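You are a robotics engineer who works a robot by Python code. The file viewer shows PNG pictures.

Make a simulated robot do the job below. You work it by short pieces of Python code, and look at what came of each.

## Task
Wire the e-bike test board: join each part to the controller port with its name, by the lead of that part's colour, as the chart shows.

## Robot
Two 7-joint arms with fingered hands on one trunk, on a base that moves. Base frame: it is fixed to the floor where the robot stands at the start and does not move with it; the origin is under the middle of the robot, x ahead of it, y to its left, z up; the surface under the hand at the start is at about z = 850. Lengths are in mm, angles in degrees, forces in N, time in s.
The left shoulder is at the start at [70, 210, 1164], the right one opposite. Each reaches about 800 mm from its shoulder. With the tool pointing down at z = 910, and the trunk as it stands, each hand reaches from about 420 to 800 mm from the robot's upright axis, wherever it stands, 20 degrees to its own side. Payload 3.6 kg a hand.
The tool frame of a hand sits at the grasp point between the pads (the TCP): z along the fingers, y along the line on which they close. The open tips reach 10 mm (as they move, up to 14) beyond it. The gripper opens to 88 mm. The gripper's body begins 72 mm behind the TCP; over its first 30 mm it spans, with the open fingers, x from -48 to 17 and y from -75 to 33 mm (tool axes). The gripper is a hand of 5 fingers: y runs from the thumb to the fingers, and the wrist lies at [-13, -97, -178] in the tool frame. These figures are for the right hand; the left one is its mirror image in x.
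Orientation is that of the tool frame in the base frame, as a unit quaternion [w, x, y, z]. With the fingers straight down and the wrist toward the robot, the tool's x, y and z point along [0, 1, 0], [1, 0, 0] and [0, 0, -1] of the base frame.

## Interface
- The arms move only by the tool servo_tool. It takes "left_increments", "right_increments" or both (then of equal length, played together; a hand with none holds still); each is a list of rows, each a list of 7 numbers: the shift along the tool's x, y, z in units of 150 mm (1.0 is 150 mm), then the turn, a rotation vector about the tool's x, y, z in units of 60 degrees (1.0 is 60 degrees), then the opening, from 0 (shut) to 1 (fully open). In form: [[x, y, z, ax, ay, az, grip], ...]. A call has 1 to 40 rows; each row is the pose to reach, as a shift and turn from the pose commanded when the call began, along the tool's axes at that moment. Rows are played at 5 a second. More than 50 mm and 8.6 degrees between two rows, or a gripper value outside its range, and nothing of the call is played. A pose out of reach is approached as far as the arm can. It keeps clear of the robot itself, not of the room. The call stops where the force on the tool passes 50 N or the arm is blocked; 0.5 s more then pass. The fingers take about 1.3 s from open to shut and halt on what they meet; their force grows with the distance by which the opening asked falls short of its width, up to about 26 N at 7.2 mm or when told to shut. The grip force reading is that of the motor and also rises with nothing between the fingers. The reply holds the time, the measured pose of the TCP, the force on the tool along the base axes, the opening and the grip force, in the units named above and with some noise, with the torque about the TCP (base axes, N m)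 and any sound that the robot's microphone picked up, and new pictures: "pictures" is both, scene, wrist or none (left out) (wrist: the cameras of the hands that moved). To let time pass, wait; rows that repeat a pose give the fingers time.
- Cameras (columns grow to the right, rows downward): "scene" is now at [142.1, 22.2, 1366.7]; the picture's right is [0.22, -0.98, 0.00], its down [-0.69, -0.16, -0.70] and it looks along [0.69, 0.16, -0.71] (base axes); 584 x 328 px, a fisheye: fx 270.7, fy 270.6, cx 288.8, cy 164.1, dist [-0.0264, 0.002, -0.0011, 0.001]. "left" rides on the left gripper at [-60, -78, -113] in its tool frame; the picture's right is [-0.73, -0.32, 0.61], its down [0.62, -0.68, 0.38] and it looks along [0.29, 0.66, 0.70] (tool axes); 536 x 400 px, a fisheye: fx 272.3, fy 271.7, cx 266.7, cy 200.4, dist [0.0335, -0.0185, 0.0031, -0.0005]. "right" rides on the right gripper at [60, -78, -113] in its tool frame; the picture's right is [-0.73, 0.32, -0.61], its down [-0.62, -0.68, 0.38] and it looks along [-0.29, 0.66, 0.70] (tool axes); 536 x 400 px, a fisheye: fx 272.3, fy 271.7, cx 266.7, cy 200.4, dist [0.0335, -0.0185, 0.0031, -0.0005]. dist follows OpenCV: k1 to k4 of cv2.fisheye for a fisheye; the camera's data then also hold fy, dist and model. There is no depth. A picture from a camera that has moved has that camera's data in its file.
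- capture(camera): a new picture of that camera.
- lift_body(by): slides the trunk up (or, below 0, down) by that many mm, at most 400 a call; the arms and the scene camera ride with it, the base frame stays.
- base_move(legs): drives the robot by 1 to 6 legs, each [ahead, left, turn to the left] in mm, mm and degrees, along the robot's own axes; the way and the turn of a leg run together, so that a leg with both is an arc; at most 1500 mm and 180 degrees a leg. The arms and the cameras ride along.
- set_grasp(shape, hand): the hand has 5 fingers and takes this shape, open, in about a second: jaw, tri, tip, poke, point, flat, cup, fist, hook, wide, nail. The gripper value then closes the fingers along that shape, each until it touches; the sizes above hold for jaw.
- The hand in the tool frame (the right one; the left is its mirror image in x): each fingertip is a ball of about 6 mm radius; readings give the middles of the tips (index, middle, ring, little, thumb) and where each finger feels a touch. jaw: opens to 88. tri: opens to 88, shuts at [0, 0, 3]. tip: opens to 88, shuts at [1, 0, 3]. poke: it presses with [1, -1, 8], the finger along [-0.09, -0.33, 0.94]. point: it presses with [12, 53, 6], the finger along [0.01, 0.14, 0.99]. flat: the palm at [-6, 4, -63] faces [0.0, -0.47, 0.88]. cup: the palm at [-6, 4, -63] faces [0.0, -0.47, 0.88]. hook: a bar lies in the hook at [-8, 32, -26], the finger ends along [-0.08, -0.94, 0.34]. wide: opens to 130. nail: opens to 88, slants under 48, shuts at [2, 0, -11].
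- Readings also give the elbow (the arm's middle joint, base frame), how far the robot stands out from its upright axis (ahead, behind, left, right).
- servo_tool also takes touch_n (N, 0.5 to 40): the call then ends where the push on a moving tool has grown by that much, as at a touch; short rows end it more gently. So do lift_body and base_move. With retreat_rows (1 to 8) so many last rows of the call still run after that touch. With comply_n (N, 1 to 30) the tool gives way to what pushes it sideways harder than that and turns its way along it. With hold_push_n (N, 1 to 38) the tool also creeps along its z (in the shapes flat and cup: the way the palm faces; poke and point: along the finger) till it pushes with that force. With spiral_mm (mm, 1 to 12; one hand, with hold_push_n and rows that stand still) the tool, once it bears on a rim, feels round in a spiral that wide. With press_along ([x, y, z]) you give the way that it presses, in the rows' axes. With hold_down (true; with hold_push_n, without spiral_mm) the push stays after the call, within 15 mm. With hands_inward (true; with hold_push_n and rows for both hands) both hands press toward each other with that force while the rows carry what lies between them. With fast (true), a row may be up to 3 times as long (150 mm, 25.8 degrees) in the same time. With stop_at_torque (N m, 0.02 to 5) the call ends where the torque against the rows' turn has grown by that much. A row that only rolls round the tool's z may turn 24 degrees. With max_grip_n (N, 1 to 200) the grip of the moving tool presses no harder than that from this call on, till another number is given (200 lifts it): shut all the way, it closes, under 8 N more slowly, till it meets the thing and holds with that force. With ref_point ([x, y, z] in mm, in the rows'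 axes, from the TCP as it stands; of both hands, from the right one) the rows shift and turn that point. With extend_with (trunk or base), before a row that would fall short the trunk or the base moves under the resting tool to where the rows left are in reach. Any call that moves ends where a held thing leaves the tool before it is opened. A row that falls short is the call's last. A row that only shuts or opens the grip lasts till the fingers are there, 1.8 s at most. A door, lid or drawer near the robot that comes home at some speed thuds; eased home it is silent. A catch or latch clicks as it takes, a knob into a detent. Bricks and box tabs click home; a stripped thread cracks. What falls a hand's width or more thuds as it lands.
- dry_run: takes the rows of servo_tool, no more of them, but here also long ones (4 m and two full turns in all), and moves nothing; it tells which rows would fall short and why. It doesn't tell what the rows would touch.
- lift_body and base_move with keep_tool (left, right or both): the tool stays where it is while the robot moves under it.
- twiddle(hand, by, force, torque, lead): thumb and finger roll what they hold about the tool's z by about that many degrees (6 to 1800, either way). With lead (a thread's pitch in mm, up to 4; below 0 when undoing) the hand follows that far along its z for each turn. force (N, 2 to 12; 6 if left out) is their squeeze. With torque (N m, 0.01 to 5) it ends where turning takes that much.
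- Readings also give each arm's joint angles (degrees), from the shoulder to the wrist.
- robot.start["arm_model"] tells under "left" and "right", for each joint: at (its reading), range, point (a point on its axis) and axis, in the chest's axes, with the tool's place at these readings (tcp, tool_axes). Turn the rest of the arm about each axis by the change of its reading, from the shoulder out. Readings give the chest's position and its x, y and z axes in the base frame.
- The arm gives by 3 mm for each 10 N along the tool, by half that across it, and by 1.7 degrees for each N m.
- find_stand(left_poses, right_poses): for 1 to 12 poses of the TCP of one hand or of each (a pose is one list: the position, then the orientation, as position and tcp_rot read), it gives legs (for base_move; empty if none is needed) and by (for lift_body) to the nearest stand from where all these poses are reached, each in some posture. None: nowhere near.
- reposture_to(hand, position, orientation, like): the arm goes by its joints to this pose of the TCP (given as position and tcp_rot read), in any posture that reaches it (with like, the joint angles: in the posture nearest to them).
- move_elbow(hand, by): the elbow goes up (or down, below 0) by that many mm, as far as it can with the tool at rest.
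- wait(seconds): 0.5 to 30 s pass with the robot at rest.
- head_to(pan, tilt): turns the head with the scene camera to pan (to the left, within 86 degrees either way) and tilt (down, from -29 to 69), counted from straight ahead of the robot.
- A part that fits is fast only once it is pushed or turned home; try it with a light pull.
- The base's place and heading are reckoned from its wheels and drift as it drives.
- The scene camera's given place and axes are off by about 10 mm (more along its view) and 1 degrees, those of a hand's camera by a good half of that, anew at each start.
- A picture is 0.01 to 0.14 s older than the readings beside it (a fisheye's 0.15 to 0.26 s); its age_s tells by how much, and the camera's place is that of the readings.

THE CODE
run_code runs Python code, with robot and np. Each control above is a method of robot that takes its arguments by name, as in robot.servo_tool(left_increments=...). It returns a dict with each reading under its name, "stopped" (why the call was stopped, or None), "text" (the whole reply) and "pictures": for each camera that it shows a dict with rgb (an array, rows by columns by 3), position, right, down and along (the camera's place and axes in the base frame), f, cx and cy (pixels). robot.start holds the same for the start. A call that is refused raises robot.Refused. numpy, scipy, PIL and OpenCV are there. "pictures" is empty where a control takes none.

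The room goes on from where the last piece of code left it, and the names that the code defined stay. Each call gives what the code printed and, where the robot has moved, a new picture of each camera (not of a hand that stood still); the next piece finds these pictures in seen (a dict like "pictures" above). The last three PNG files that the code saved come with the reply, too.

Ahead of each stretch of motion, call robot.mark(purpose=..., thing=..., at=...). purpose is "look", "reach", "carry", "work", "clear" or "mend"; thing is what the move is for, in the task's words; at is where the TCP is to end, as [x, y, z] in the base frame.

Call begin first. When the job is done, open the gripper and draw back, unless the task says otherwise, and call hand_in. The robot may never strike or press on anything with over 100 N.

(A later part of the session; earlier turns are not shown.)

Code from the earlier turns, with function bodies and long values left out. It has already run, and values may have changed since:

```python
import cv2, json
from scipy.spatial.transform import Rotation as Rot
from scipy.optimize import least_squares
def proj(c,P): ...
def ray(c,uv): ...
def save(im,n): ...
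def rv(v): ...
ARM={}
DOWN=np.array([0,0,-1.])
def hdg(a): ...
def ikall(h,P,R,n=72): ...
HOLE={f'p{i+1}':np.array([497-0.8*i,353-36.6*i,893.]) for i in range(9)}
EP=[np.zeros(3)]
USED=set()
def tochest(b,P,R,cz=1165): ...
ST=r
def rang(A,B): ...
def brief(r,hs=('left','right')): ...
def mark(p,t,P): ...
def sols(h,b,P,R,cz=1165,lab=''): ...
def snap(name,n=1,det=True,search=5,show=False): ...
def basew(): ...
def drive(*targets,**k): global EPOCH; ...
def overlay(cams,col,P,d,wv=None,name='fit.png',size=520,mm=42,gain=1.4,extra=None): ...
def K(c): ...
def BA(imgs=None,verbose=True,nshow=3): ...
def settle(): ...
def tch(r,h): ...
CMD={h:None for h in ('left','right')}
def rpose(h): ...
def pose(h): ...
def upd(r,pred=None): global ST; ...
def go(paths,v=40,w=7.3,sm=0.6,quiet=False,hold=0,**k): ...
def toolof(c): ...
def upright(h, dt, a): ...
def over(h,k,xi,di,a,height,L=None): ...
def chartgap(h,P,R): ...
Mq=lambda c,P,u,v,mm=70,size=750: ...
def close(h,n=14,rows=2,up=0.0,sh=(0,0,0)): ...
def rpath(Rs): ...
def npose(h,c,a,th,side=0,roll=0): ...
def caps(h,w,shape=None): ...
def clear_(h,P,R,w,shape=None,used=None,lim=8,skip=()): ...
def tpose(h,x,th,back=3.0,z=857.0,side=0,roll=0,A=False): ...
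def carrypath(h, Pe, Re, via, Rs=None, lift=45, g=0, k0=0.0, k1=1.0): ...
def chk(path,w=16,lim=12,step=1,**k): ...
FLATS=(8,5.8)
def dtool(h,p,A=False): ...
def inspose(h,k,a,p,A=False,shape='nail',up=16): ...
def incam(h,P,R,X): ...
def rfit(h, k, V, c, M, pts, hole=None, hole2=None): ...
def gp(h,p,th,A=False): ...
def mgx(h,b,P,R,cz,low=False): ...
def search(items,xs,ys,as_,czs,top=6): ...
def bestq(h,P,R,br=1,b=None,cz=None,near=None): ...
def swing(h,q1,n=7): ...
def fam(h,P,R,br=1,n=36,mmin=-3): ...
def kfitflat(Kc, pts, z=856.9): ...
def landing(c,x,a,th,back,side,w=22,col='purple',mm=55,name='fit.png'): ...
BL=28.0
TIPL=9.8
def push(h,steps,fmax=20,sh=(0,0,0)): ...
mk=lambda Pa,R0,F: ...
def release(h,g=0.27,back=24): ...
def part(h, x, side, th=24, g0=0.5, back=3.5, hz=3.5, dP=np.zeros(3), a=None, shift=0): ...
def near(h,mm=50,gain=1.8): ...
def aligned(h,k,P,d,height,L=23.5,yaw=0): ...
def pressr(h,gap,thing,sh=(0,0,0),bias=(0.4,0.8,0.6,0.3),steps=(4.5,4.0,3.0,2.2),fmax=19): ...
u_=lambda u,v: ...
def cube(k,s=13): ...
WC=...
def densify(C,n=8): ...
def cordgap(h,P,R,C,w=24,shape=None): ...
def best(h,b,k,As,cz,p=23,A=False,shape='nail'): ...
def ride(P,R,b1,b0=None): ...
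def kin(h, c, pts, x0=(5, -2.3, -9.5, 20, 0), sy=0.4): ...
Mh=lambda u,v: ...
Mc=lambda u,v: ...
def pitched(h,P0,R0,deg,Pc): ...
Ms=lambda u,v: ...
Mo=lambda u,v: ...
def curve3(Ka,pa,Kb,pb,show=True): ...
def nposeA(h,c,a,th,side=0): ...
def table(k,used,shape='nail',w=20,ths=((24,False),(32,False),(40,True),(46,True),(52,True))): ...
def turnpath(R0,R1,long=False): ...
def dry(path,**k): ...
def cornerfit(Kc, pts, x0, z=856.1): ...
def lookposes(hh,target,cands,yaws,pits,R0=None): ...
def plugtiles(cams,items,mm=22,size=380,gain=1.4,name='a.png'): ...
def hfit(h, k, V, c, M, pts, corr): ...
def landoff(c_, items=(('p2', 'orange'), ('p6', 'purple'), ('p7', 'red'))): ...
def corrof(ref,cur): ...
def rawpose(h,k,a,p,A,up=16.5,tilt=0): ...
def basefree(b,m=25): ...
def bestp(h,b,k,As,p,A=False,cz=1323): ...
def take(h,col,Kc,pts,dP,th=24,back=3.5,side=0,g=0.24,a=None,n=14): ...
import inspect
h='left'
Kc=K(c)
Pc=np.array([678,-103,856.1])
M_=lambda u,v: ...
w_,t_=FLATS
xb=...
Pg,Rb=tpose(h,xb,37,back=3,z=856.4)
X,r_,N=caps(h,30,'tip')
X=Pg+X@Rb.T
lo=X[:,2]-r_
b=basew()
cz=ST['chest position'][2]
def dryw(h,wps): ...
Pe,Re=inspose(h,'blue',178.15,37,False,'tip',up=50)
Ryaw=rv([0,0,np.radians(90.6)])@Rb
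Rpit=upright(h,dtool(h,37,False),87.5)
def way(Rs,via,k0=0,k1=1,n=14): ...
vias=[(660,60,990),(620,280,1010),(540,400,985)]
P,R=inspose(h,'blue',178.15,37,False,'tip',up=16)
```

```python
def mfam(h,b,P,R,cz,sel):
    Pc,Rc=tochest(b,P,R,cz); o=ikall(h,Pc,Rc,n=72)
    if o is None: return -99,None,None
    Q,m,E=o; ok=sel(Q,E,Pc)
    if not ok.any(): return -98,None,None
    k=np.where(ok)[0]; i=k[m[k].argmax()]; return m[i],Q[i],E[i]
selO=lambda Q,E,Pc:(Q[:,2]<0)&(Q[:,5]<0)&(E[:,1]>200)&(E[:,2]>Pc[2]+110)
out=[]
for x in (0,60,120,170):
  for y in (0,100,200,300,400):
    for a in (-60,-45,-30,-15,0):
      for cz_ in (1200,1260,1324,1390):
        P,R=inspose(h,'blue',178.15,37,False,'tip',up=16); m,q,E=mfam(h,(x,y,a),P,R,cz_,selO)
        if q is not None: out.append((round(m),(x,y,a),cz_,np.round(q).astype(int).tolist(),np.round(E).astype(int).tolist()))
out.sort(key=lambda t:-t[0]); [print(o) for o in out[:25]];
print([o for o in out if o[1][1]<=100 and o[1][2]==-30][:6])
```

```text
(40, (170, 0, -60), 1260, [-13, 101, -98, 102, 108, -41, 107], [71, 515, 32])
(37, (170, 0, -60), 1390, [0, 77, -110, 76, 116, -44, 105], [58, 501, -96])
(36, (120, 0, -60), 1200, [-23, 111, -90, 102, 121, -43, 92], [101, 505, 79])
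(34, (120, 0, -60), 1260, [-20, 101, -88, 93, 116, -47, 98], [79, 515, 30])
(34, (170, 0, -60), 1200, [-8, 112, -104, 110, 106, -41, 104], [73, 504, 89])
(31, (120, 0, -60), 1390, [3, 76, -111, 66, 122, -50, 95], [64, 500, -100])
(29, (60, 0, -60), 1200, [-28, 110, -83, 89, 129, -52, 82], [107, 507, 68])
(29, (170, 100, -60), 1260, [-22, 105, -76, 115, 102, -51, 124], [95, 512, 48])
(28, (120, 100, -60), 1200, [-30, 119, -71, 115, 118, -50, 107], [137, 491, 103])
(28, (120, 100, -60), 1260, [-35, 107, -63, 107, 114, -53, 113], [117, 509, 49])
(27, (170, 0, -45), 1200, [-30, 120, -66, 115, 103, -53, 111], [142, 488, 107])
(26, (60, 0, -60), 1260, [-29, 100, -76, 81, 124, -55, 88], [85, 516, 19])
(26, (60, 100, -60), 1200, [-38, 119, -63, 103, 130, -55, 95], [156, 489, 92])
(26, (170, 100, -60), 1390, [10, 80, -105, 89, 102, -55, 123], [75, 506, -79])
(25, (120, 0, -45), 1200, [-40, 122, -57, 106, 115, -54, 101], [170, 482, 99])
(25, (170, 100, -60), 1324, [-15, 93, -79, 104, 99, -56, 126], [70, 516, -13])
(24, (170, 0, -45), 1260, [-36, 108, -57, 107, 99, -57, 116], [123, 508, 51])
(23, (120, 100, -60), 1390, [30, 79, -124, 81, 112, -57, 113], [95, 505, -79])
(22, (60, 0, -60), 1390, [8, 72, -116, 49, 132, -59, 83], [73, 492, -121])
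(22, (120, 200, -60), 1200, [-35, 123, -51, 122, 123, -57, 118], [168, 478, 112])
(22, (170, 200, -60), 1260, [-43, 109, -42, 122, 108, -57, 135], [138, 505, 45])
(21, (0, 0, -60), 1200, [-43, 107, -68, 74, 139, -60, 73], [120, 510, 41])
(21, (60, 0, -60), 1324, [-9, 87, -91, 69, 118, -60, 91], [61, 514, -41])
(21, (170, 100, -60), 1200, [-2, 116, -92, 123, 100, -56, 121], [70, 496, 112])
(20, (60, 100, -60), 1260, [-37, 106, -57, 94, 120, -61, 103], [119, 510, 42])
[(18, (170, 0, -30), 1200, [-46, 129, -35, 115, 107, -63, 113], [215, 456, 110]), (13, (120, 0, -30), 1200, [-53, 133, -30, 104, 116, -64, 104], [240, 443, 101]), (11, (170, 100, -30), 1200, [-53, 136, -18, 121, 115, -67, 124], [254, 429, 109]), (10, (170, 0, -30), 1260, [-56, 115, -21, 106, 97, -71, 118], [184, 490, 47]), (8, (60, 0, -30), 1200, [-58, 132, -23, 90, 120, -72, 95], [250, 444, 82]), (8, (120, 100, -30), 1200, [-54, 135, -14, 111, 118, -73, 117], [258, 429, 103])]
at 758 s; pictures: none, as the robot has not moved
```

```python
selN=lambda Q,E,Pc:(Q[:,2]<60)&(E[:,1]>200)&(E[:,2]>Pc[2]+110)
U2=USED|{'blue'}
table('p1',U2,'nail',w=14,ths=((24,False),(32,False),(38,True),(46,True),(52,True)))
table('p4',U2|{'p1'},'nail',w=14,ths=((24,False),(32,False),(38,True),(46,True),(52,True)))
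table('green',U2|{'p1'},'nail',w=14,ths=((24,False),(32,False),(38,True),(46,True),(52,True)))
table('yellow',U2|{'p1','p4','green'},'nail',w=14,ths=((24,False),(32,False),(38,True),(46,True),(52,True)))
items={'blue':[inspose(h,'blue',178.15,37,False,'tip',up=16)],'G2':[npose(h,[585,-76,855],188,25)],'p1':[inspose(h,'p1',a,25,False,'nail',up=16) for a in (-85,-75)],'p4':[inspose(h,'p4',a,30,False,'nail',up=16) for a in (-95,-80)]}
out=[]
for x in (100,140,180):
  for y in (0,50,100,150,200):
    for a in (-65,-55,-45,-35):
      for cz_ in (1200,1260,1324,1390):
        ms={k:max(mfam(h,(x,y,a),P,R,cz_,selO if k=='blue' else selN)[0] for P,R in v) for k,v in items.items()}
        out.append((round(min(ms['blue'],ms['G2'],ms['p1'])),(x,y,a),cz_,{k:round(v) for k,v in ms.items()}))
out.sort(key=lambda t:-t[0]); [print(o) for o in out[:20]];
```

```text
p1 left nail B24 [(-160, -160), (-85, -75)] | B32 [(-160, -160), (-95, -75), (90, 100)] | A38 [(-160, -95)] | A46 [(-160, -95), (-30, -25)] | A52 [(-160, -95), (-30, -25)]
   p1 right nail B24 [(-165, -150)] | B32 [(-165, -145), (-75, -65), (75, 85)] | A38 [(-160, -135)] | A46 [(-160, -135), (-60, -60), (110, 125)] | A52 [(-160, -135), (-60, -50), (110, 130)]
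   p4 left nail B24 [] | B32 [(-90, -80), (90, 100)] | A38 [] | A46 [(-130, -115)] | A52 [(-135, -115)]
   p4 right nail B24 [] | B32 [(-105, -95), (75, 85)] | A38 [] | A46 [(110, 125)] | A52 [(110, 130)]
   green left nail B24 [(-60, -55), (-20, 95), (120, 135)] | B32 [(-60, -40), (-20, 140)] | A38 [(-115, -115), (-75, -70), (-45, -45), (110, 125)] | A46 [(-135, 165)] | A52 [(-180, -175), (-150, 175)]
   green right nail B24 [(-130, -125), (-105, -105), (-85, 30), (50, 70)] | B32 [(-130, -105), (-85, 70)] | A38 [(-120, -110), (40, 70), (110, 110)] | A46 [(-170, 130)] | A52 [(-180, 150), (170, 175)]
   yellow left nail B24 [(-75, 85), (120, 140)] | B32 [(-75, 140)] | A38 [(-115, -115), (-75, -60), (105, 115)] | A46 [(-135, -60), (90, 165)] | A52 [(-180, -175), (-150, -50), (85, 175)]
   yellow right nail B24 [(-140, 20), (55, 70)] | B32 [(-140, 70)] | A38 [(-115, -110), (60, 70), (110, 110)] | A46 [(-170, -95), (55, 130)] | A52 [(-180, -90), (50, 145), (175, 175)]
(15, (180, 200, -55), 1260, {'blue': 16, 'G2': 47, 'p1': 15, 'p4': 22})
(14, (140, 200, -45), 1200, {'blue': 14, 'G2': 49, 'p1': 18, 'p4': 20})
(14, (180, 150, -35), 1200, {'blue': 14, 'G2': 47, 'p1': 17, 'p4': 18})
(14, (180, 200, -55), 1390, {'blue': 15, 'G2': 57, 'p1': 14, 'p4': 36})
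(14, (180, 200, -45), 1200, {'blue': 14, 'G2': 46, 'p1': 22, 'p4': 13})
(13, (140, 200, -55), 1200, {'blue': 19, 'G2': 45, 'p1': 13, 'p4': 20})
(13, (180, 150, -45), 1200, {'blue': 15, 'G2': 38, 'p1': 13, 'p4': 17})
(12, (100, 200, -45), 1200, {'blue': 12, 'G2': 47, 'p1': 15, 'p4': 24})
(12, (140, 200, -55), 1260, {'blue': 15, 'G2': 54, 'p1': 12, 'p4': 29})
(12, (180, 150, -45), 1260, {'blue': 12, 'G2': 47, 'p1': 14, 'p4': 26})
(12, (180, 200, -55), 1200, {'blue': 12, 'G2': 38, 'p1': 15, 'p4': 13})
(11, (140, 200, -55), 1390, {'blue': 11, 'G2': 49, 'p1': 11, 'p4': 32})
(11, (180, 150, -45), 1390, {'blue': 11, 'G2': 56, 'p1': 12, 'p4': 34})
(10, (100, 200, -55), 1200, {'blue': 19, 'G2': 50, 'p1': 10, 'p4': 22})
(10, (140, 150, -45), 1200, {'blue': 17, 'G2': 46, 'p1': 10, 'p4': 23})
(10, (140, 150, -35), 1200, {'blue': 10, 'G2': 47, 'p1': 13, 'p4': 25})
(9, (100, 200, -55), 1260, {'blue': 14, 'G2': 50, 'p1': 9, 'p4': 30})
(9, (140, 150, -45), 1260, {'blue': 9, 'G2': 54, 'p1': 11, 'p4': 28})
(9, (180, 200, -35), 1200, {'blue': 9, 'G2': 49, 'p1': 22, 'p4': 15})
(8, (100, 150, -35), 1200, {'blue': 8, 'G2': 45, 'p1': 10, 'p4': 27})
at 758 s; pictures: none, as the robot has not moved
```

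```python
for bb in ((127,38,-52),(127,38,-58),(150,20,-52),(150,20,-58),(165,40,-55)):
  for cz_ in (1230,1260,1290,1324,1390):
    o=[]
    for p,up in ((37,5),(37,50),(48,10),(28,10)):
        P,R=inspose(h,'blue',178.15,p,False,'tip',up=up); o.append(round(mfam(h,bb,P,R,cz_,selO)[0]))
    print(bb,cz_,'blue',o,'B2',[round(mfam(h,bb,Pg+[0,0,z_],Rb,cz_,selN)[0]) for z_ in (0,62)],'G2',round(mfam(h,bb,*npose(h,[585,-76,855],188,25),cz_,selN)[0]))
```

```text
(127, 38, -52) 1230 blue [26, 27, 30, 17] B2 [26, 18] G2 37
(127, 38, -52) 1260 blue [23, 27, 34, 13] B2 [31, 22] G2 42
(127, 38, -52) 1290 blue [20, 26, 32, 9] B2 [37, 26] G2 47
(127, 38, -52) 1324 blue [0, 22, 28, 8] B2 [44, 32] G2 54
(127, 38, -52) 1390 blue [21, 17, 26, 15] B2 [55, 45] G2 58
(127, 38, -58) 1230 blue [33, 31, 32, 24] B2 [24, 15] G2 35
(127, 38, -58) 1260 blue [30, 34, 36, 21] B2 [29, 19] G2 39
(127, 38, -58) 1290 blue [26, 30, 40, 17] B2 [35, 24] G2 45
(127, 38, -58) 1324 blue [-13, 30, 36, 15] B2 [41, 30] G2 51
(127, 38, -58) 1390 blue [27, 24, 34, 18] B2 [47, 42] G2 60
(150, 20, -52) 1230 blue [30, 29, 29, 23] B2 [22, 13] G2 32
(150, 20, -52) 1260 blue [28, 32, 33, 19] B2 [27, 17] G2 36
(150, 20, -52) 1290 blue [23, 28, 36, 14] B2 [32, 21] G2 42
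(150, 20, -52) 1324 blue [12, 25, 33, 13] B2 [39, 27] G2 48
(150, 20, -52) 1390 blue [23, 22, 31, 18] B2 [50, 40] G2 61
(150, 20, -58) 1230 blue [36, 32, 31, 27] B2 [20, 10] G2 30
(150, 20, -58) 1260 blue [35, 35, 35, 25] B2 [25, 15] G2 34
(150, 20, -58) 1290 blue [31, 36, 39, 22] B2 [30, 19] G2 40
(150, 20, -58) 1324 blue [-12, 31, 41, 20] B2 [37, 25] G2 46
(150, 20, -58) 1390 blue [29, 29, 38, 23] B2 [41, 38] G2 62
(165, 40, -55) 1230 blue [32, 27, 25, 26] B2 [19, 10] G2 29
(165, 40, -55) 1260 blue [30, 30, 29, 22] B2 [25, 14] G2 33
(165, 40, -55) 1290 blue [26, 30, 34, 17] B2 [30, 19] G2 39
(165, 40, -55) 1324 blue [14, 30, 35, 16] B2 [37, 25] G2 45
(165, 40, -55) 1390 blue [27, 24, 33, 21] B2 [47, 38] G2 61
at 758 s; pictures: none, as the robot has not moved
```

```python
mark('reach','blue lead, second plug',pose(h)[0])
r=drive((130,36,-58),keep_tool='left')
for a_ in ('left','right'): CMD[a_]=rpose(a_)
r=upd(robot.lift_body(by=-45,keep_tool='left')); brief(r)
for a_ in ('left','right'): CMD[a_]=rpose(a_)
r=upd(robot.head_to(pan=50,tilt=60)); 
print(basew(),ST['chest position'],pose('left')[0],pose('right')[0])
```

```text
t 762.4 stopped: None | base [123.5, 42.5, -58.7] chest z 1324.5
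  left [680.62 -91.83 920.98] F [-0.6, -0.2, 0.5] w 83.5 gf 0.0 q [-31  72 -15 117 -14 -46 149]
  right [ 242.73 -362.37 1065.  ] F [1.0, -0.9, -0.1] w 25.0 gf 0.0 q [  88   69 -122  122  -15   25    2]
t 763.7 stopped: None | base [123.5, 42.5, -58.7] chest z 1281.1
  left [680.03 -91.86 921.42] F [0.3, 0.3, -0.3] w 83.5 gf 0.1 q [-49  87   0 124 -11 -51 162]
  right [ 244.43 -363.16 1019.7 ] F [0.6, 0.2, 0.7] w 25.0 gf 0.1 q [  88   69 -122  122  -15   25    1]
[126.43  39.66 -58.32] [125.8, 37.2, 1281.1] [679.91 -91.9  921.43] [ 244.46 -363.16 1019.61]
at 765 s; pictures: scene, right
```

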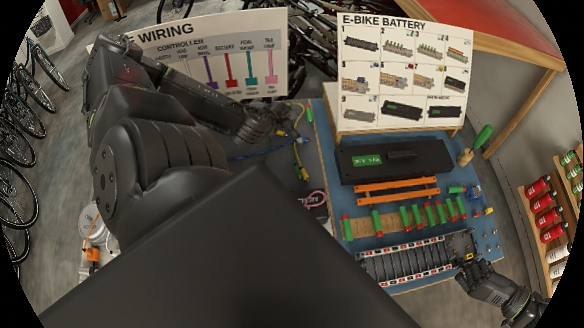

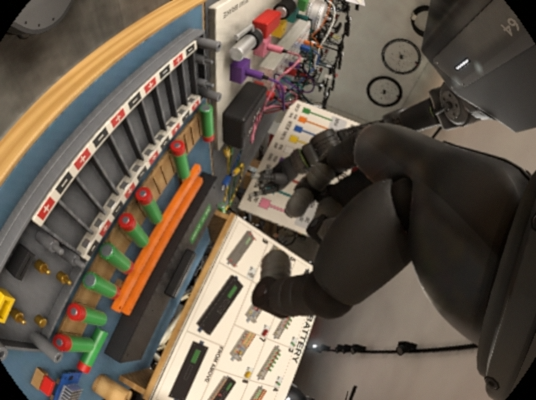

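```python
c=snap(h,3,search=9); c2=snap('right',3,search=9); BA(verbose=False); Kc=K(c); Pt,Rt=toolof(c); dP=pose(h)[0]-Pt; print('dP',dP,list(c['obs']),list(c2['obs']),EP[-1],EP[-2])
Pc=np.array([680.5,-104,856.1]); overlay([Kc],'blue',Pc,hdg(267.5),wv=hdg(-2.5),mm=45,size=900,gain=1.8)
for nm,Rs in (('geo',[]),('yaw',[Ryaw]),('pitch',[Rpit])):
    for k0,k1 in ((0,1),(0.3,0.95),(0,0.7)):
        print(nm,k0,k1,dryw(h,way(Rs,vias,k0,k1)))
```

```text
dP [ 0.97 -0.89  0.23] [] [] [ 1.87 -0.65  0.38] [ 1.87 -0.65  0.38]
geo 0 1 every row is in reach
geo 0.3 0.95 left hand would fall short: row 9, 10, 11, 12, 13, 14, 15 (row 9: joint 1, 6 at its end (1 is at the shoulder); short by 20.0 mm and 6.0 degrees; another posture of the arm reaches the last pose; with extend_with the robot looks for a place from which the rows are in reach)
geo 0 0.7 every row is in reach
yaw 0 1 left hand would fall short: row 6, 7, 8, 9, 10, 11, 12, 13, 14, 15 (row 6: joint 4, 6 at its end (1 is at the shoulder); short by 43.0 mm and 13.0 degrees; another posture of the arm reaches the last pose; with extend_with the robot looks for a place from which the rows are in reach)
yaw 0.3 0.95 left hand would fall short: row 8, 9, 10, 11, 12, 13, 14, 15 (row 8: joint 4 at its end (1 is at the shoulder); short by 24.0 mm and 11.0 degrees; another posture of the arm reaches the last pose; with extend_with the robot looks for a place from which the rows are in reach)
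yaw 0 0.7 left hand would fall short: row 6, 7, 8, 9, 10, 11, 12, 13, 14, 15 (row 6: the arm would meet the robot's body; short by 47.0 mm and 20.0 degrees; another posture of the arm reaches the last pose; with extend_with the robot looks for a place from which the rows are in reach)
pitch 0 1 every row is in reach
pitch 0.3 0.95 left hand would fall short: row 8, 9, 10, 11, 12, 13, 14, 15 (row 8: joint 4 at its end (1 is at the shoulder); short by 12.0 mm and 6.0 degrees; another posture of the arm reaches the last pose; with extend_with the robot looks for a place from which the rows are in reach)
pitch 0 0.7 every row is in reach
at 765 s; pictures: scene, fit.png
```

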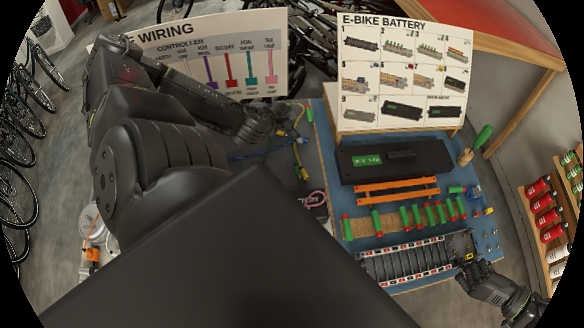

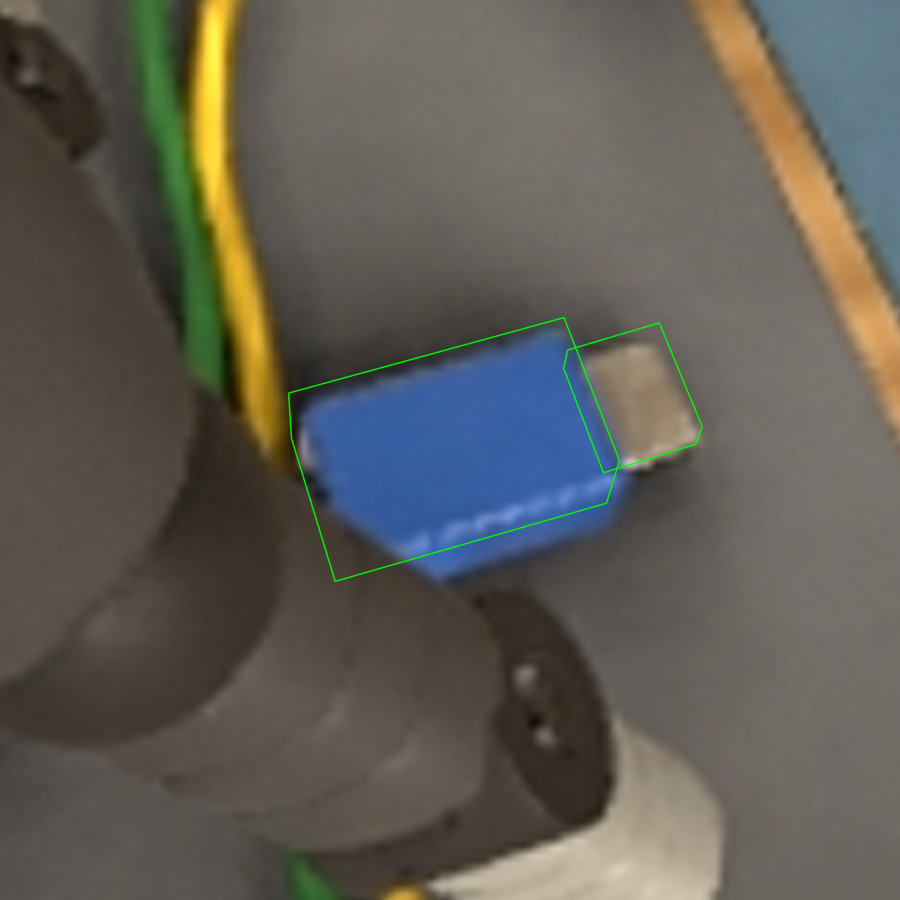

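```python
M_=lambda u,v:Mq(Kc,Pc,u,v,45,900)
xb=cornerfit(Kc,[((BL/2,w_,t_),M_(570,328)),((-BL/2,w_,t_),M_(301,404)),((BL/2,-w_,t_),M_(633,478)),((BL/2+TIPL,6,2.25),M_(654,340)),((BL/2+TIPL,-6,2.25),M_(706,450))],[679,-103,268])
xb[:2]+=0.7*dP[:2]
Pg,Rb=tpose(h,xb,37,back=3,z=856.4); mark('reach','blue lead, second plug',Pg)
r=go({h:[(Pg+[0,0,32],Rb,0.42),(Pg+[0,0,17],Rb,0.30)]},v=6,quiet=True); r=settle()
c=snap(h,2); Kc=K(c); Pt,Rt=toolof(c); dP=pose(h)[0]-Pt; print(dP,r[h+'_fingertips'][0],r[h+'_fingertips'][4])
Pc=xb[:3].copy(); overlay([Kc],'blue',Pc,hdg(xb[3]),wv=hdg(xb[3]+90),mm=45,size=900,gain=1.8)
```

```text
[ 678.8 -104.   267. ] [ 0.1  0.6 -1.   0.4 -1.  -0.1  1.6 -0.2  0.3 -0.8]
[ 0.03 -0.92 -0.9 ] [0.3, 18.9, 4.4] [0.0, -19.4, 2.9]
at 769 s; pictures: scene, left, fit.png
```

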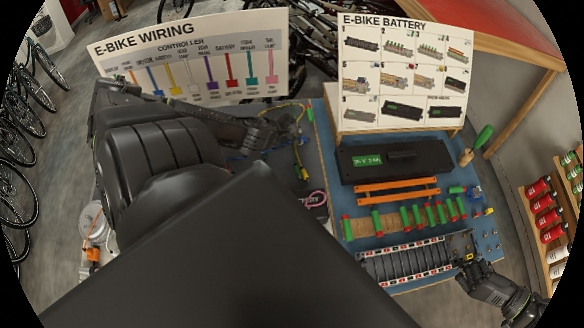

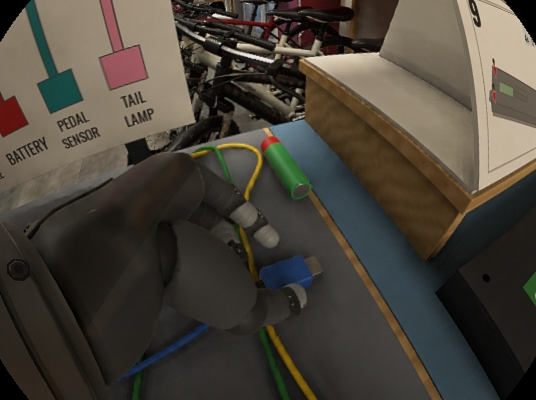

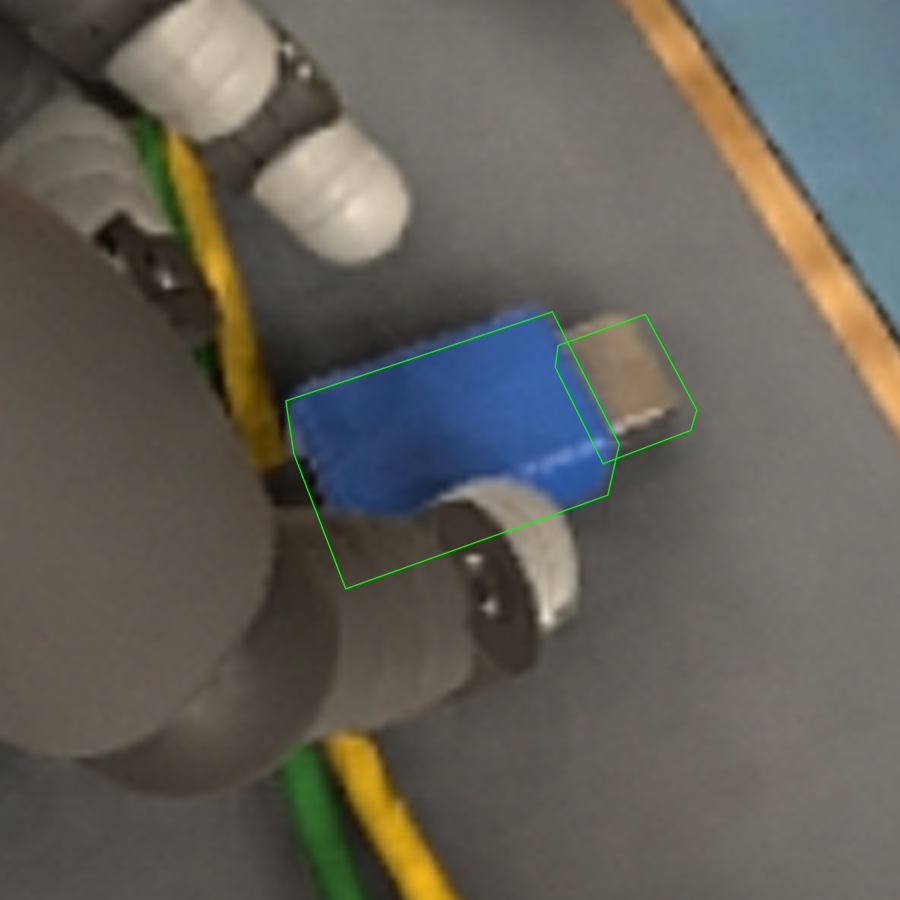

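```python
M_=lambda u,v:Mq(Kc,Pc,u,v,45,900)
xb=cornerfit(Kc,[((BL/2,w_,t_),M_(543,301)),((-BL/2,w_,t_),M_(286,392)),((BL/2,-w_,t_),M_(614,440)),((BL/2+TIPL,6,2.25),M_(626,311)),((BL/2+TIPL,-6,2.25),M_(686,408))],[679,-103,268])
xb[:2]+=0.7*dP[:2]
Pg,Rb=tpose(h,xb,37,back=3,z=856.2)
r=go({h:[(Pg+[0,0,7],Rb,0.30),(Pg,Rb,0.30)]},v=4.5,sm=0.3,touch_n=2.5,quiet=True); print(pose(h)[0],Pg,r[h+'_force'],r.get(h+'_touch'))
r=close(h,n=26,rows=3,up=0.3); r=settle(); tch(r,h)
c=snap(h,2); Kc=K(c); Pc=xb[:3].copy(); overlay([Kc],'blue',Pc,hdg(xb[3]),wv=hdg(xb[3]+90),mm=45,size=900,gain=1.8)
```

```text
[ 680.4 -104.1  267. ] [ 0.1  0.8 -1.4  0.4 -0.7 -0.3  1.8 -0.4  0.3 -0.7]
t 770.4 stopped: stopped in row 5 (left hand): the force on the tool changed by as much as was asked; the commanded pose now lies on the row's line, as far along as the tool got | base [123.5, 42.5, -58.7] chest z 1281.2
  >> left_touch [None, None, None, None, [3.8, -21.4, 9.6]]
  >> left joints allow a turn about the tool's z of [40.0, -100.0]
  >> stopped in row 5 (left hand) the force on the tool changed by as much as was asked; the commanded pose now lies on the row's line, as far along as the tool got
  left [ 682.49 -101.21  861.1 ] F [0.5, 0.3, 0.2] w 28.2 gf 0.1 q [-28  68 -16 112 -14 -40 144]
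[ 682.49 -101.21  861.1 ] [681.15 -99.99 858.6 ] [0.5, 0.3, 0.2] [None, None, None, None, [3.8, -21.4, 9.6]]
   w 12.5 gf 11.4 tips [-1.0, 13.0, 3.9] [0.2, -11.9, 3.1] touch [[-0.7, 10.4, 3.7], None, None, None, [-0.1, -8.4, 1.6]]
   F [-0.5, 0.9, 0.8] None
   w 12.5 gf 11.9 tips [-1.0, 13.0, 3.9] [0.2, -11.9, 3.1] touch [[-1.7, 9.4, 3.6], None, None, None, [-0.2, -8.1, 2.1]]
at 773 s; pictures: scene, left, fit.png
```

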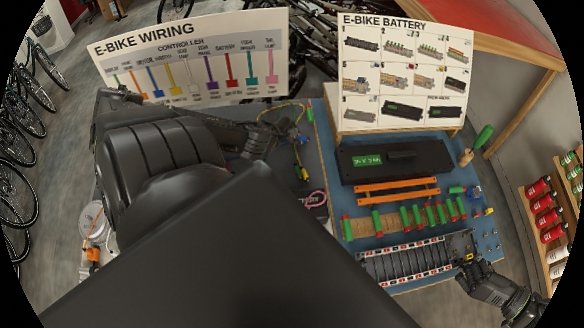

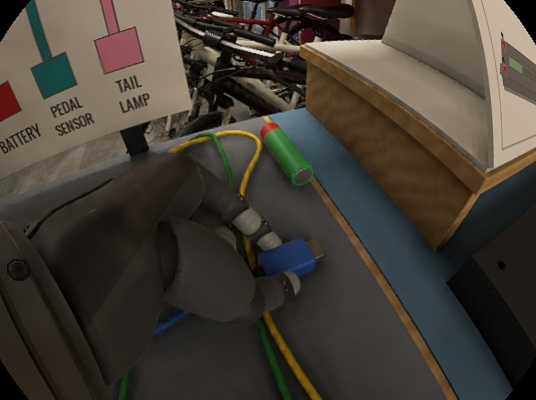

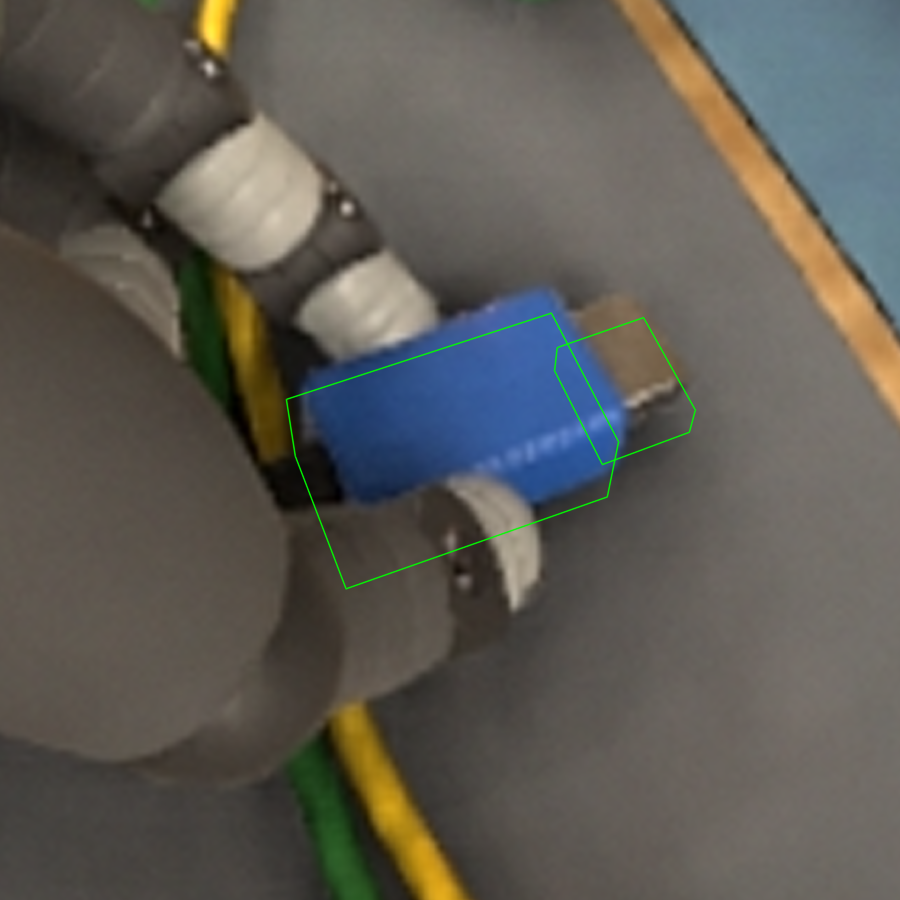

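```python
Pt,Rt=toolof(c); M_=lambda u,v:Mq(Kc,Pc,u,v,45,900)
pts=[((BL/2,w_,t_),M_(551,281)),((-BL/2,w_,t_),M_(294,375)),((BL/2,-w_,t_),M_(625,415)),((BL/2+TIPL,6,2.25),M_(628,291)),((BL/2+TIPL,-6,2.25),M_(692,380))]
A0=np.array([hdg(267),hdg(357),[0,0,1.]]).T
def res_(y):
    A_=rv(np.radians(y[3:]))@A0; o=[y[3:]/10,[((y[:3]-Pt)@Rt[:,1]-0.6)/0.3]]
    for s,u in pts: o.append((proj(Kc,y[:3]+A_@np.array(s))[0]-u)/0.7)
    return np.concatenate(o)
s_=least_squares(res_,np.r_[Pc,0,0,0]); A_=rv(np.radians(s_.x[3:]))@A0; xi=Rt.T@(s_.x[:3]-Pt); di=Rt.T@A_[:,0]; print(s_.x,np.round(s_.fun,1),'xi',xi,'di',di,np.degrees(np.arctan2(di[2],abs(di[0]))),'w axis',Rt.T@A_[:,1])
Pe,Re=over(h,'blue',xi,di,178.15,30,L=22.5); print(Pe,clear_(h,*over(h,'blue',xi,di,178.15,-9,L=22.5),13,'tip',USED,lim=9))
vias=[(668,40,975),(640,230,1020),(585,365,1015),(515,404,985)]
for k0,k1 in ((0,0.9),(0,0.8),(0.05,0.85)):
    path,an=carrypath(h,Pe,Re,vias,lift=50,k0=k0,k1=k1); print(k0,k1,an,dry({h:path},v=26))
path,an=carrypath(h,Pe,Re,vias,lift=50,k0=0.05,k1=0.85)
chk({h:path},v=26,step=2,lim=25)
print('white',np.round(WC[::max(1,len(WC)//14)]).astype(int).tolist())
```

```text
[ 681.16 -105.33  859.68    7.34   -5.48    5.84] [ 0.7 -0.5  0.6  0.1 -0.6  0.8 -0.4 -0.2  0.9 -0.2  0.7 -0.6 -0.5  0.3] xi [-2.08  0.64  5.13] di [-0.71  0.11  0.69] 44.31400758401029 w axis [ 0.02  0.99 -0.14]
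[490.89 402.92 942.58] [(8.1, 'motor', 'idx1')]
0 0.9 109.3975849011451 (True, 'every row is in reach')
0 0.8 109.3975849011451 (True, 'every row is in reach')
0.05 0.85 109.3975849011451 (True, 'every row is in reach')
[ 682 -101  877] m 6 chart 206 [(17.3, 'mat', 'idx1')]
[681 -86 918] m 3 chart 210 []
[676 -39 940] m 15 chart 216 []
[671   9 961] m 11 chart 217 []
[666  56 979] m 9 chart 212 []
[658 107 991] m 9 chart 204 []
[ 651  158 1003] m 12 chart 192 []
[ 643  209 1015] m 16 chart 176 []
[ 628  259 1019] m 20 chart 163 []
[ 608  308 1017] m 26 chart 155 []
[ 588  355 1015] m 32 chart 147 []
[ 550  384 1000] m 34 chart 162 []
[511 403 976] m 32 chart 195 []
[492 403 944] m 33 chart 212 [(22.4, 'motor', 'idx1')]
[491 403 943] m 33 chart 213 [(21.0, 'motor', 'idx1')]
29 rows every row is in reach
white [[394, 395, 942], [432, 379, 958], [453, 363, 960], [482, 353, 960], [505, 343, 961], [528, 342, 962], [564, 349, 963], [571, 364, 964], [551, 376, 968], [530, 364, 965], [532, 300, 965], [532, 250, 965], [515, 212, 960]]
at 773 s; pictures: scene
```

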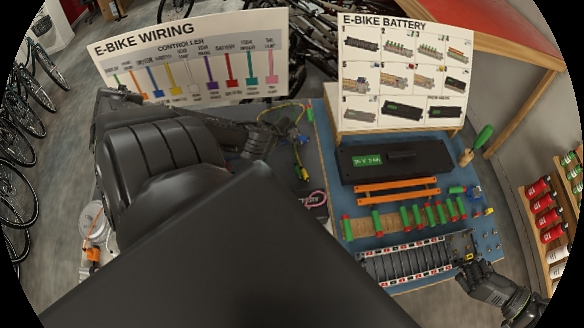

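```python
Pm=np.array([535,412,990.])
path,an=carrypath(h,Pm,Re,[(672,40,975),(650,230,1020),(600,375,1018)],lift=50,k0=0.03,k1=0.95); print(dry({h:path},v=22))
mark('carry','blue plug to the blue socket',Pe)
r=go({h:path},v=22,w=6); r=settle(); tch(r,h)
c=snap(h,3,search=9); c2=snap('right',3,search=9); c1=snap('scene',3,search=9); BA(verbose=False); print(list(c['obs']),list(c2['obs']),list(c1['obs']),EP[-1])
save(np.hstack([cv2.resize(np.clip(np.asarray(c['rgb'])*1.4,0,255).astype(np.uint8),None,fx=2.4,fy=2.4,interpolation=cv2.INTER_CUBIC)]),'hands.png')
```

```text
(True, 'every row is in reach')
t 780.1 stopped: None | base [123.5, 42.5, -58.7] chest z 1279.5
  >> left_touch [[-1.1, 9.9, 3.0], None, None, None, [-1.1, -8.3, 2.1]]
  >> left joints allow a turn about the tool's z of [140.0, -60.0]
  left [534.53 412.45 989.73] F [-0.4, 0.1, 0.0] w 13.3 gf 11.3 q [-16 120 -90 108 114 -40  93]
   w 13.3 gf 11.4 tips [-1.1, 11.8, 3.5] [-1.0, -13.6, 1.7] touch [[-0.5, 9.4, 2.9], None, None, None, [-1.3, -8.7, 1.5]]
[] [] [] [ 1.87 -0.65  0.38]
at 781 s; pictures: scene, left, hands.png
```

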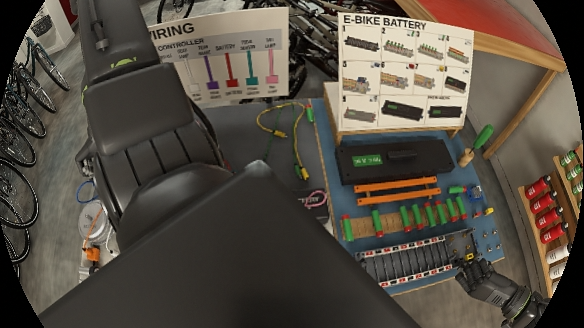

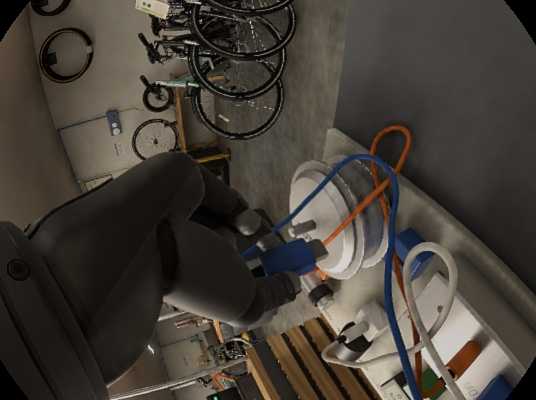

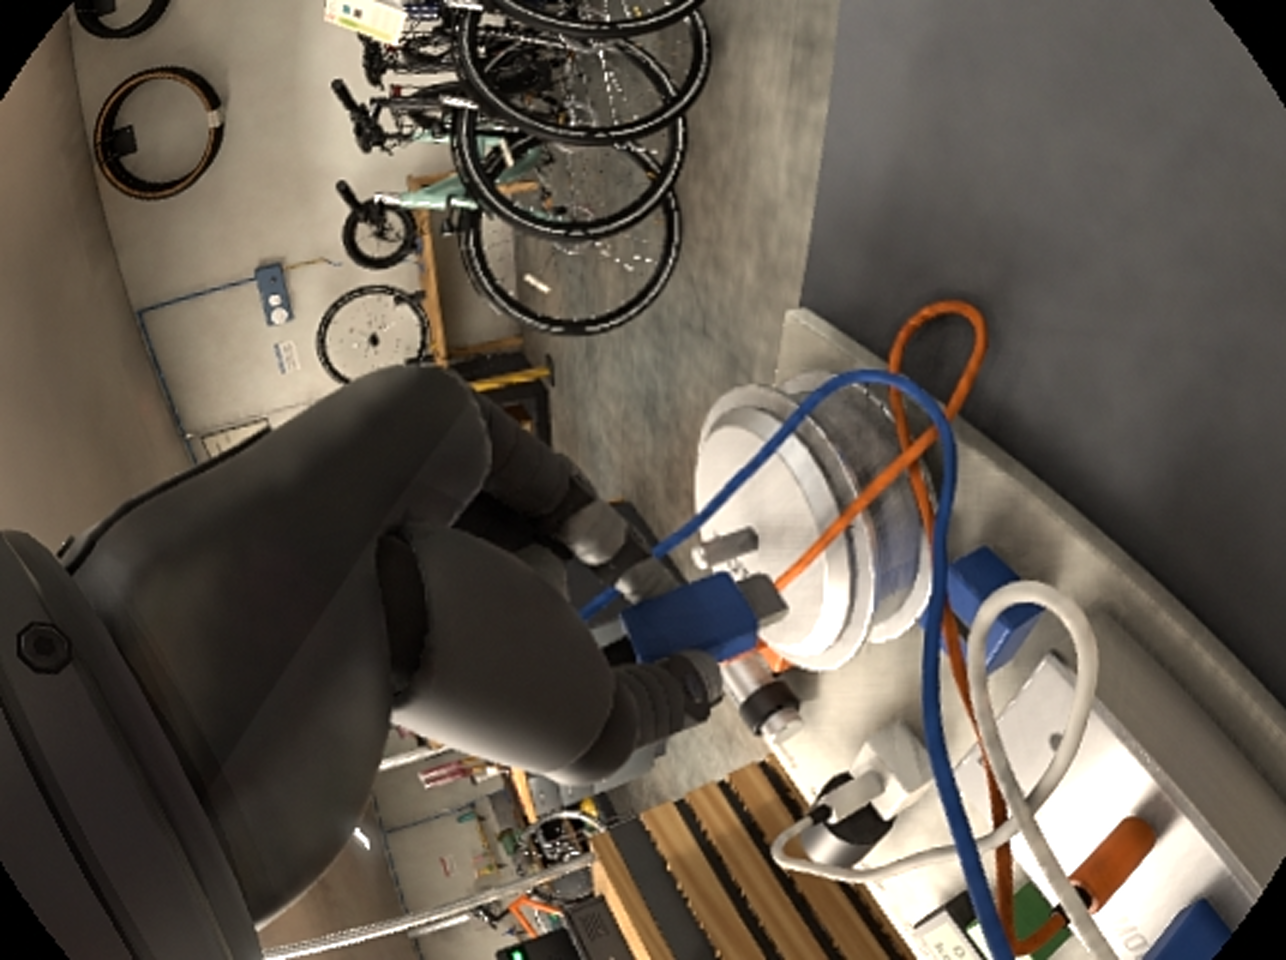

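```python
V=[K(c),K(c2)]; k='blue'
ex=[HOLE[k]+[0,0,z_] for z_ in (0,20,40,60,80)]+[HOLE['p1'],HOLE['p2'],HOLE['white'],np.array([465,480,935.]),np.array([465,480,915.])]
overlay(V,None,HOLE[k]+[15,0,45],DOWN,mm=130,size=900,gain=1.5,extra=ex)
print(HOLE); print(c['position'],c2['position'],c1['position'])
```

```text
{'p1': array([497.08, 351.11, 896.77]), 'p2': array([495.93, 315.07, 896.8 ]), 'p3': array([494.8 , 279.04, 896.8 ]), 'p4': array([493.69, 242.98, 896.78]), 'p5': array([492.56, 206.93, 896.81]), 'p6': array([491.39, 170.89, 896.83]), 'p7': array([490.24, 134.83, 896.84]), 'p8': array([489.08,  98.79, 896.82]), 'p9': array([487.98,  62.72, 896.81]), 'red': array([476.28,  10.72, 884.81]), 'blue': array([488.71, 403.3 , 884.97]), 'orange': array([384.55, 496.34, 885.06]), 'white': array([381.11, 400.92, 884.94]), 'green': array([378.29, 305.73, 884.95]), 'teal': array([375.3 , 210.67, 884.96]), 'yellow': array([372.29, 115.38, 884.86]), 'pink': array([369.27,  20.18, 884.84]), 'purple': array([366.24, -75.08, 884.8 ])}
[ 643.2  323.9 1034.8] [  94.1 -406.6 1023.2] [ 226.6  -15.8 1461.4]
at 781 s; pictures: fit.png
```

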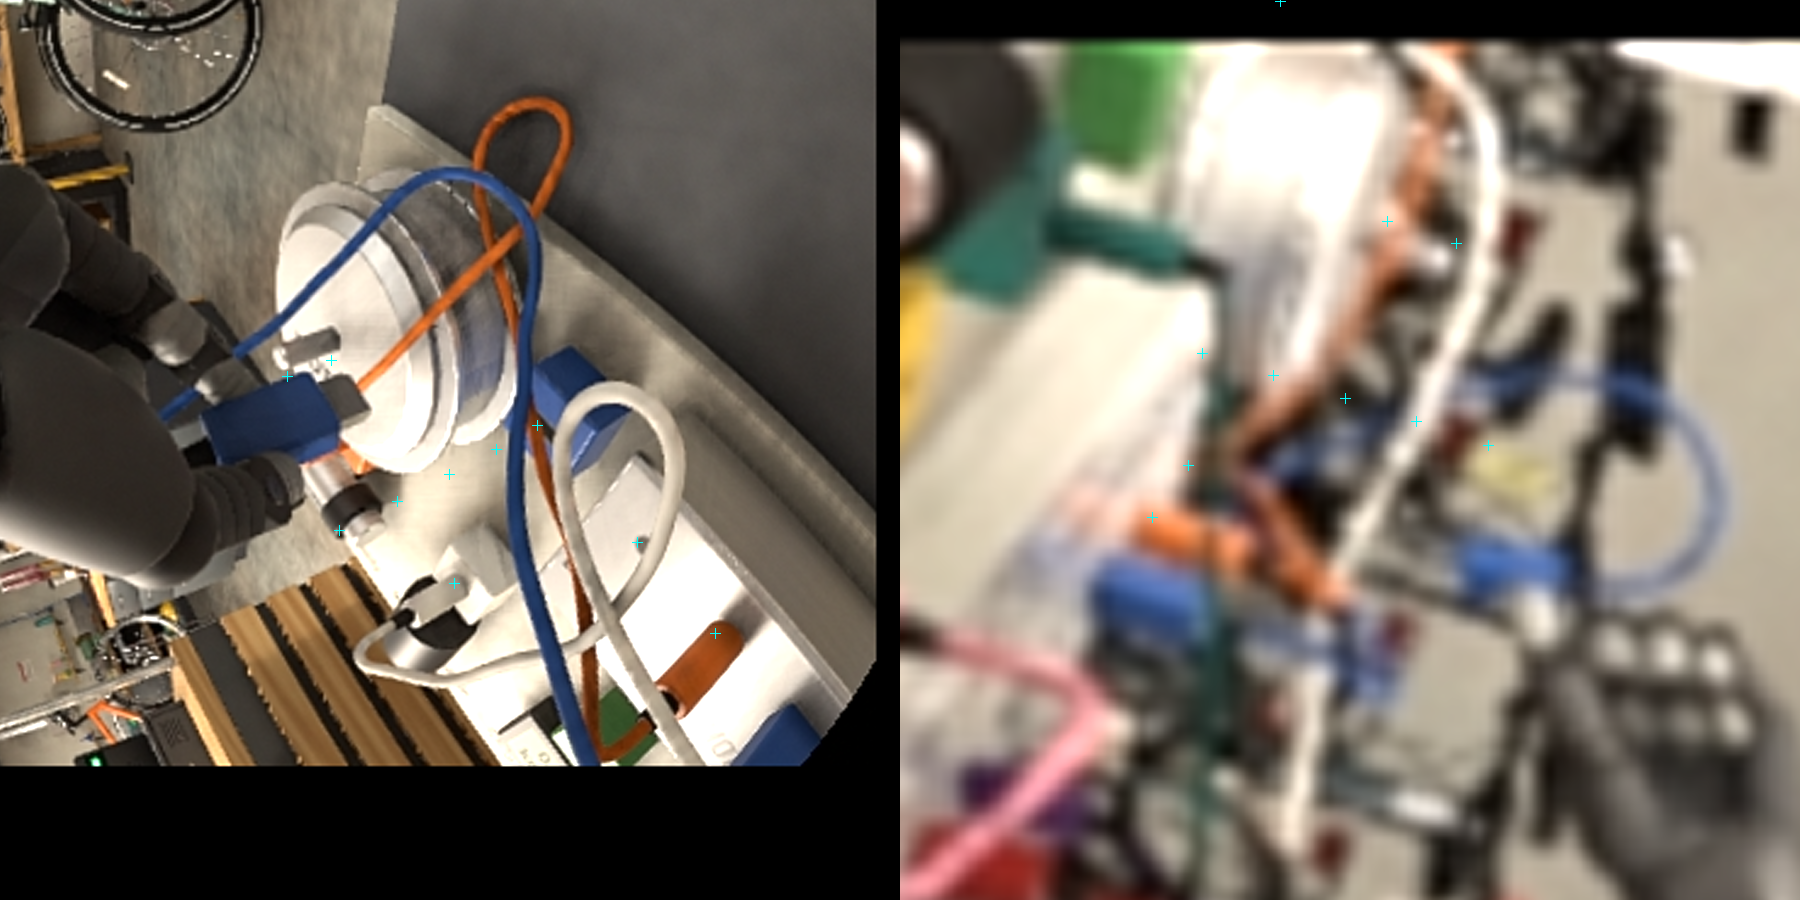

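```python
Kc=K(c); Pt,Rt=toolof(c); Pc=Pt+Rt@xi; overlay([Kc],'blue',Pc,Rt@di,wv=Rt[:,1],mm=30,size=900,gain=2.2); print(pose(h)[0]-Pt)
```

```text
[ 1.36 -1.61 -0.75]
at 781 s; pictures: fit.png
```

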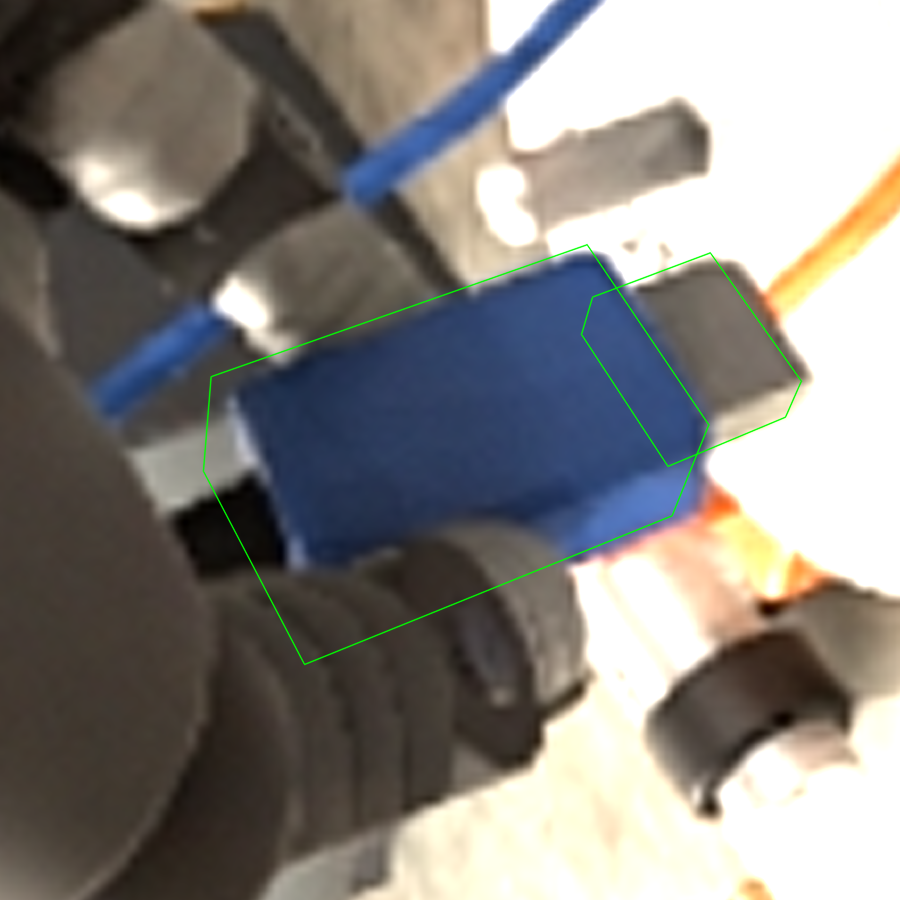

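```python
Mx=lambda i,u,v:Mq(Kc,Pc,u,v,30,900)
L2=BL/2+TIPL
ptsB=[((BL/2,w_,t_),607,245),((-BL/2,w_,t_),228,395),((BL/2,-w_,t_),716,440),((BL/2,-w_,-t_),697,520),((L2,6,2.25),735,255),((L2,-6,2.25),810,378),((L2,-6,-2.25),790,417)]
def flatin(c,Mx,pts,sig=(0.3,0.04,0.06),L2_=None,show=True):
    # the flat plug's pose in the tool frame, from its corners in the hand camera
    Kc=K(c); Pt,Rt=toolof(c); T=[t for t in ST[h+'_touch'] if t is not None]; yc=(np.mean([ST[h+'_fingertips'][0][1],ST[h+'_fingertips'][4][1]])+np.mean([T[0][1],T[-1][1]]))/2
    d0=dtool(h,42,False); l0=np.array([0,1.,0]); u0=np.cross(d0,l0); u0*=-np.sign(u0[2]); A0=np.array([d0,l0,u0]).T
    def res(y):
        A_=rv(np.radians(y[3:6]))@A0; o=[y[3:6]/40,[(y[1]-yc)/sig[0],A_[1,0]/sig[1],A_[1,2]/sig[2]]]
        for s_,u,v in pts:
            X=Pt+Rt@(y[:3]+A_@np.array(s_,float)); r_=ray(Kc,Mx(0,u,v))[0]; w=X-Kc['position']; o.append((w-(w@r_)*r_)/0.35)
        return np.concatenate(o)
    s_=least_squares(res,np.r_[0,0,3,0,0,0.]); y=s_.x; A_=rv(np.radians(y[3:6]))@A0; d=A_[:,0]
    print('xi',y[:3],'yc %.1f'%yc,'di',d,'pitch %.1f'%np.degrees(np.arctan2(d[2],abs(d[0]))),'w',A_[:,1],'tip',y[:3]+L2*d,'res %.1f'%np.abs(s_.fun[6:]).max())
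    if show: overlay([Kc],'blue',Pt+Rt@y[:3],Rt@d,wv=Rt@A_[:,1],mm=30,size=800,gain=2.0)
    return y[:3],d,A_
xi2,di2,A2=flatin(c,Mx,ptsB,sig=(0.3,0.1,0.15),show=False)
xi,di,Ai=flatin(c,Mx,ptsB)
```

```text
xi [-2.37 -0.12  6.06] yc -0.3 di [-0.74  0.11  0.66] pitch 41.5 w [ 0.04  0.99 -0.12] tip [-20.08   2.51  21.73] res 1.9
xi [-2.3  -0.05  6.06] yc -0.3 di [-0.75  0.1   0.65] pitch 40.8 w [ 0.05  0.99 -0.1 ] tip [-20.22   2.29  21.54] res 2.1
at 781 s; pictures: fit.png
```

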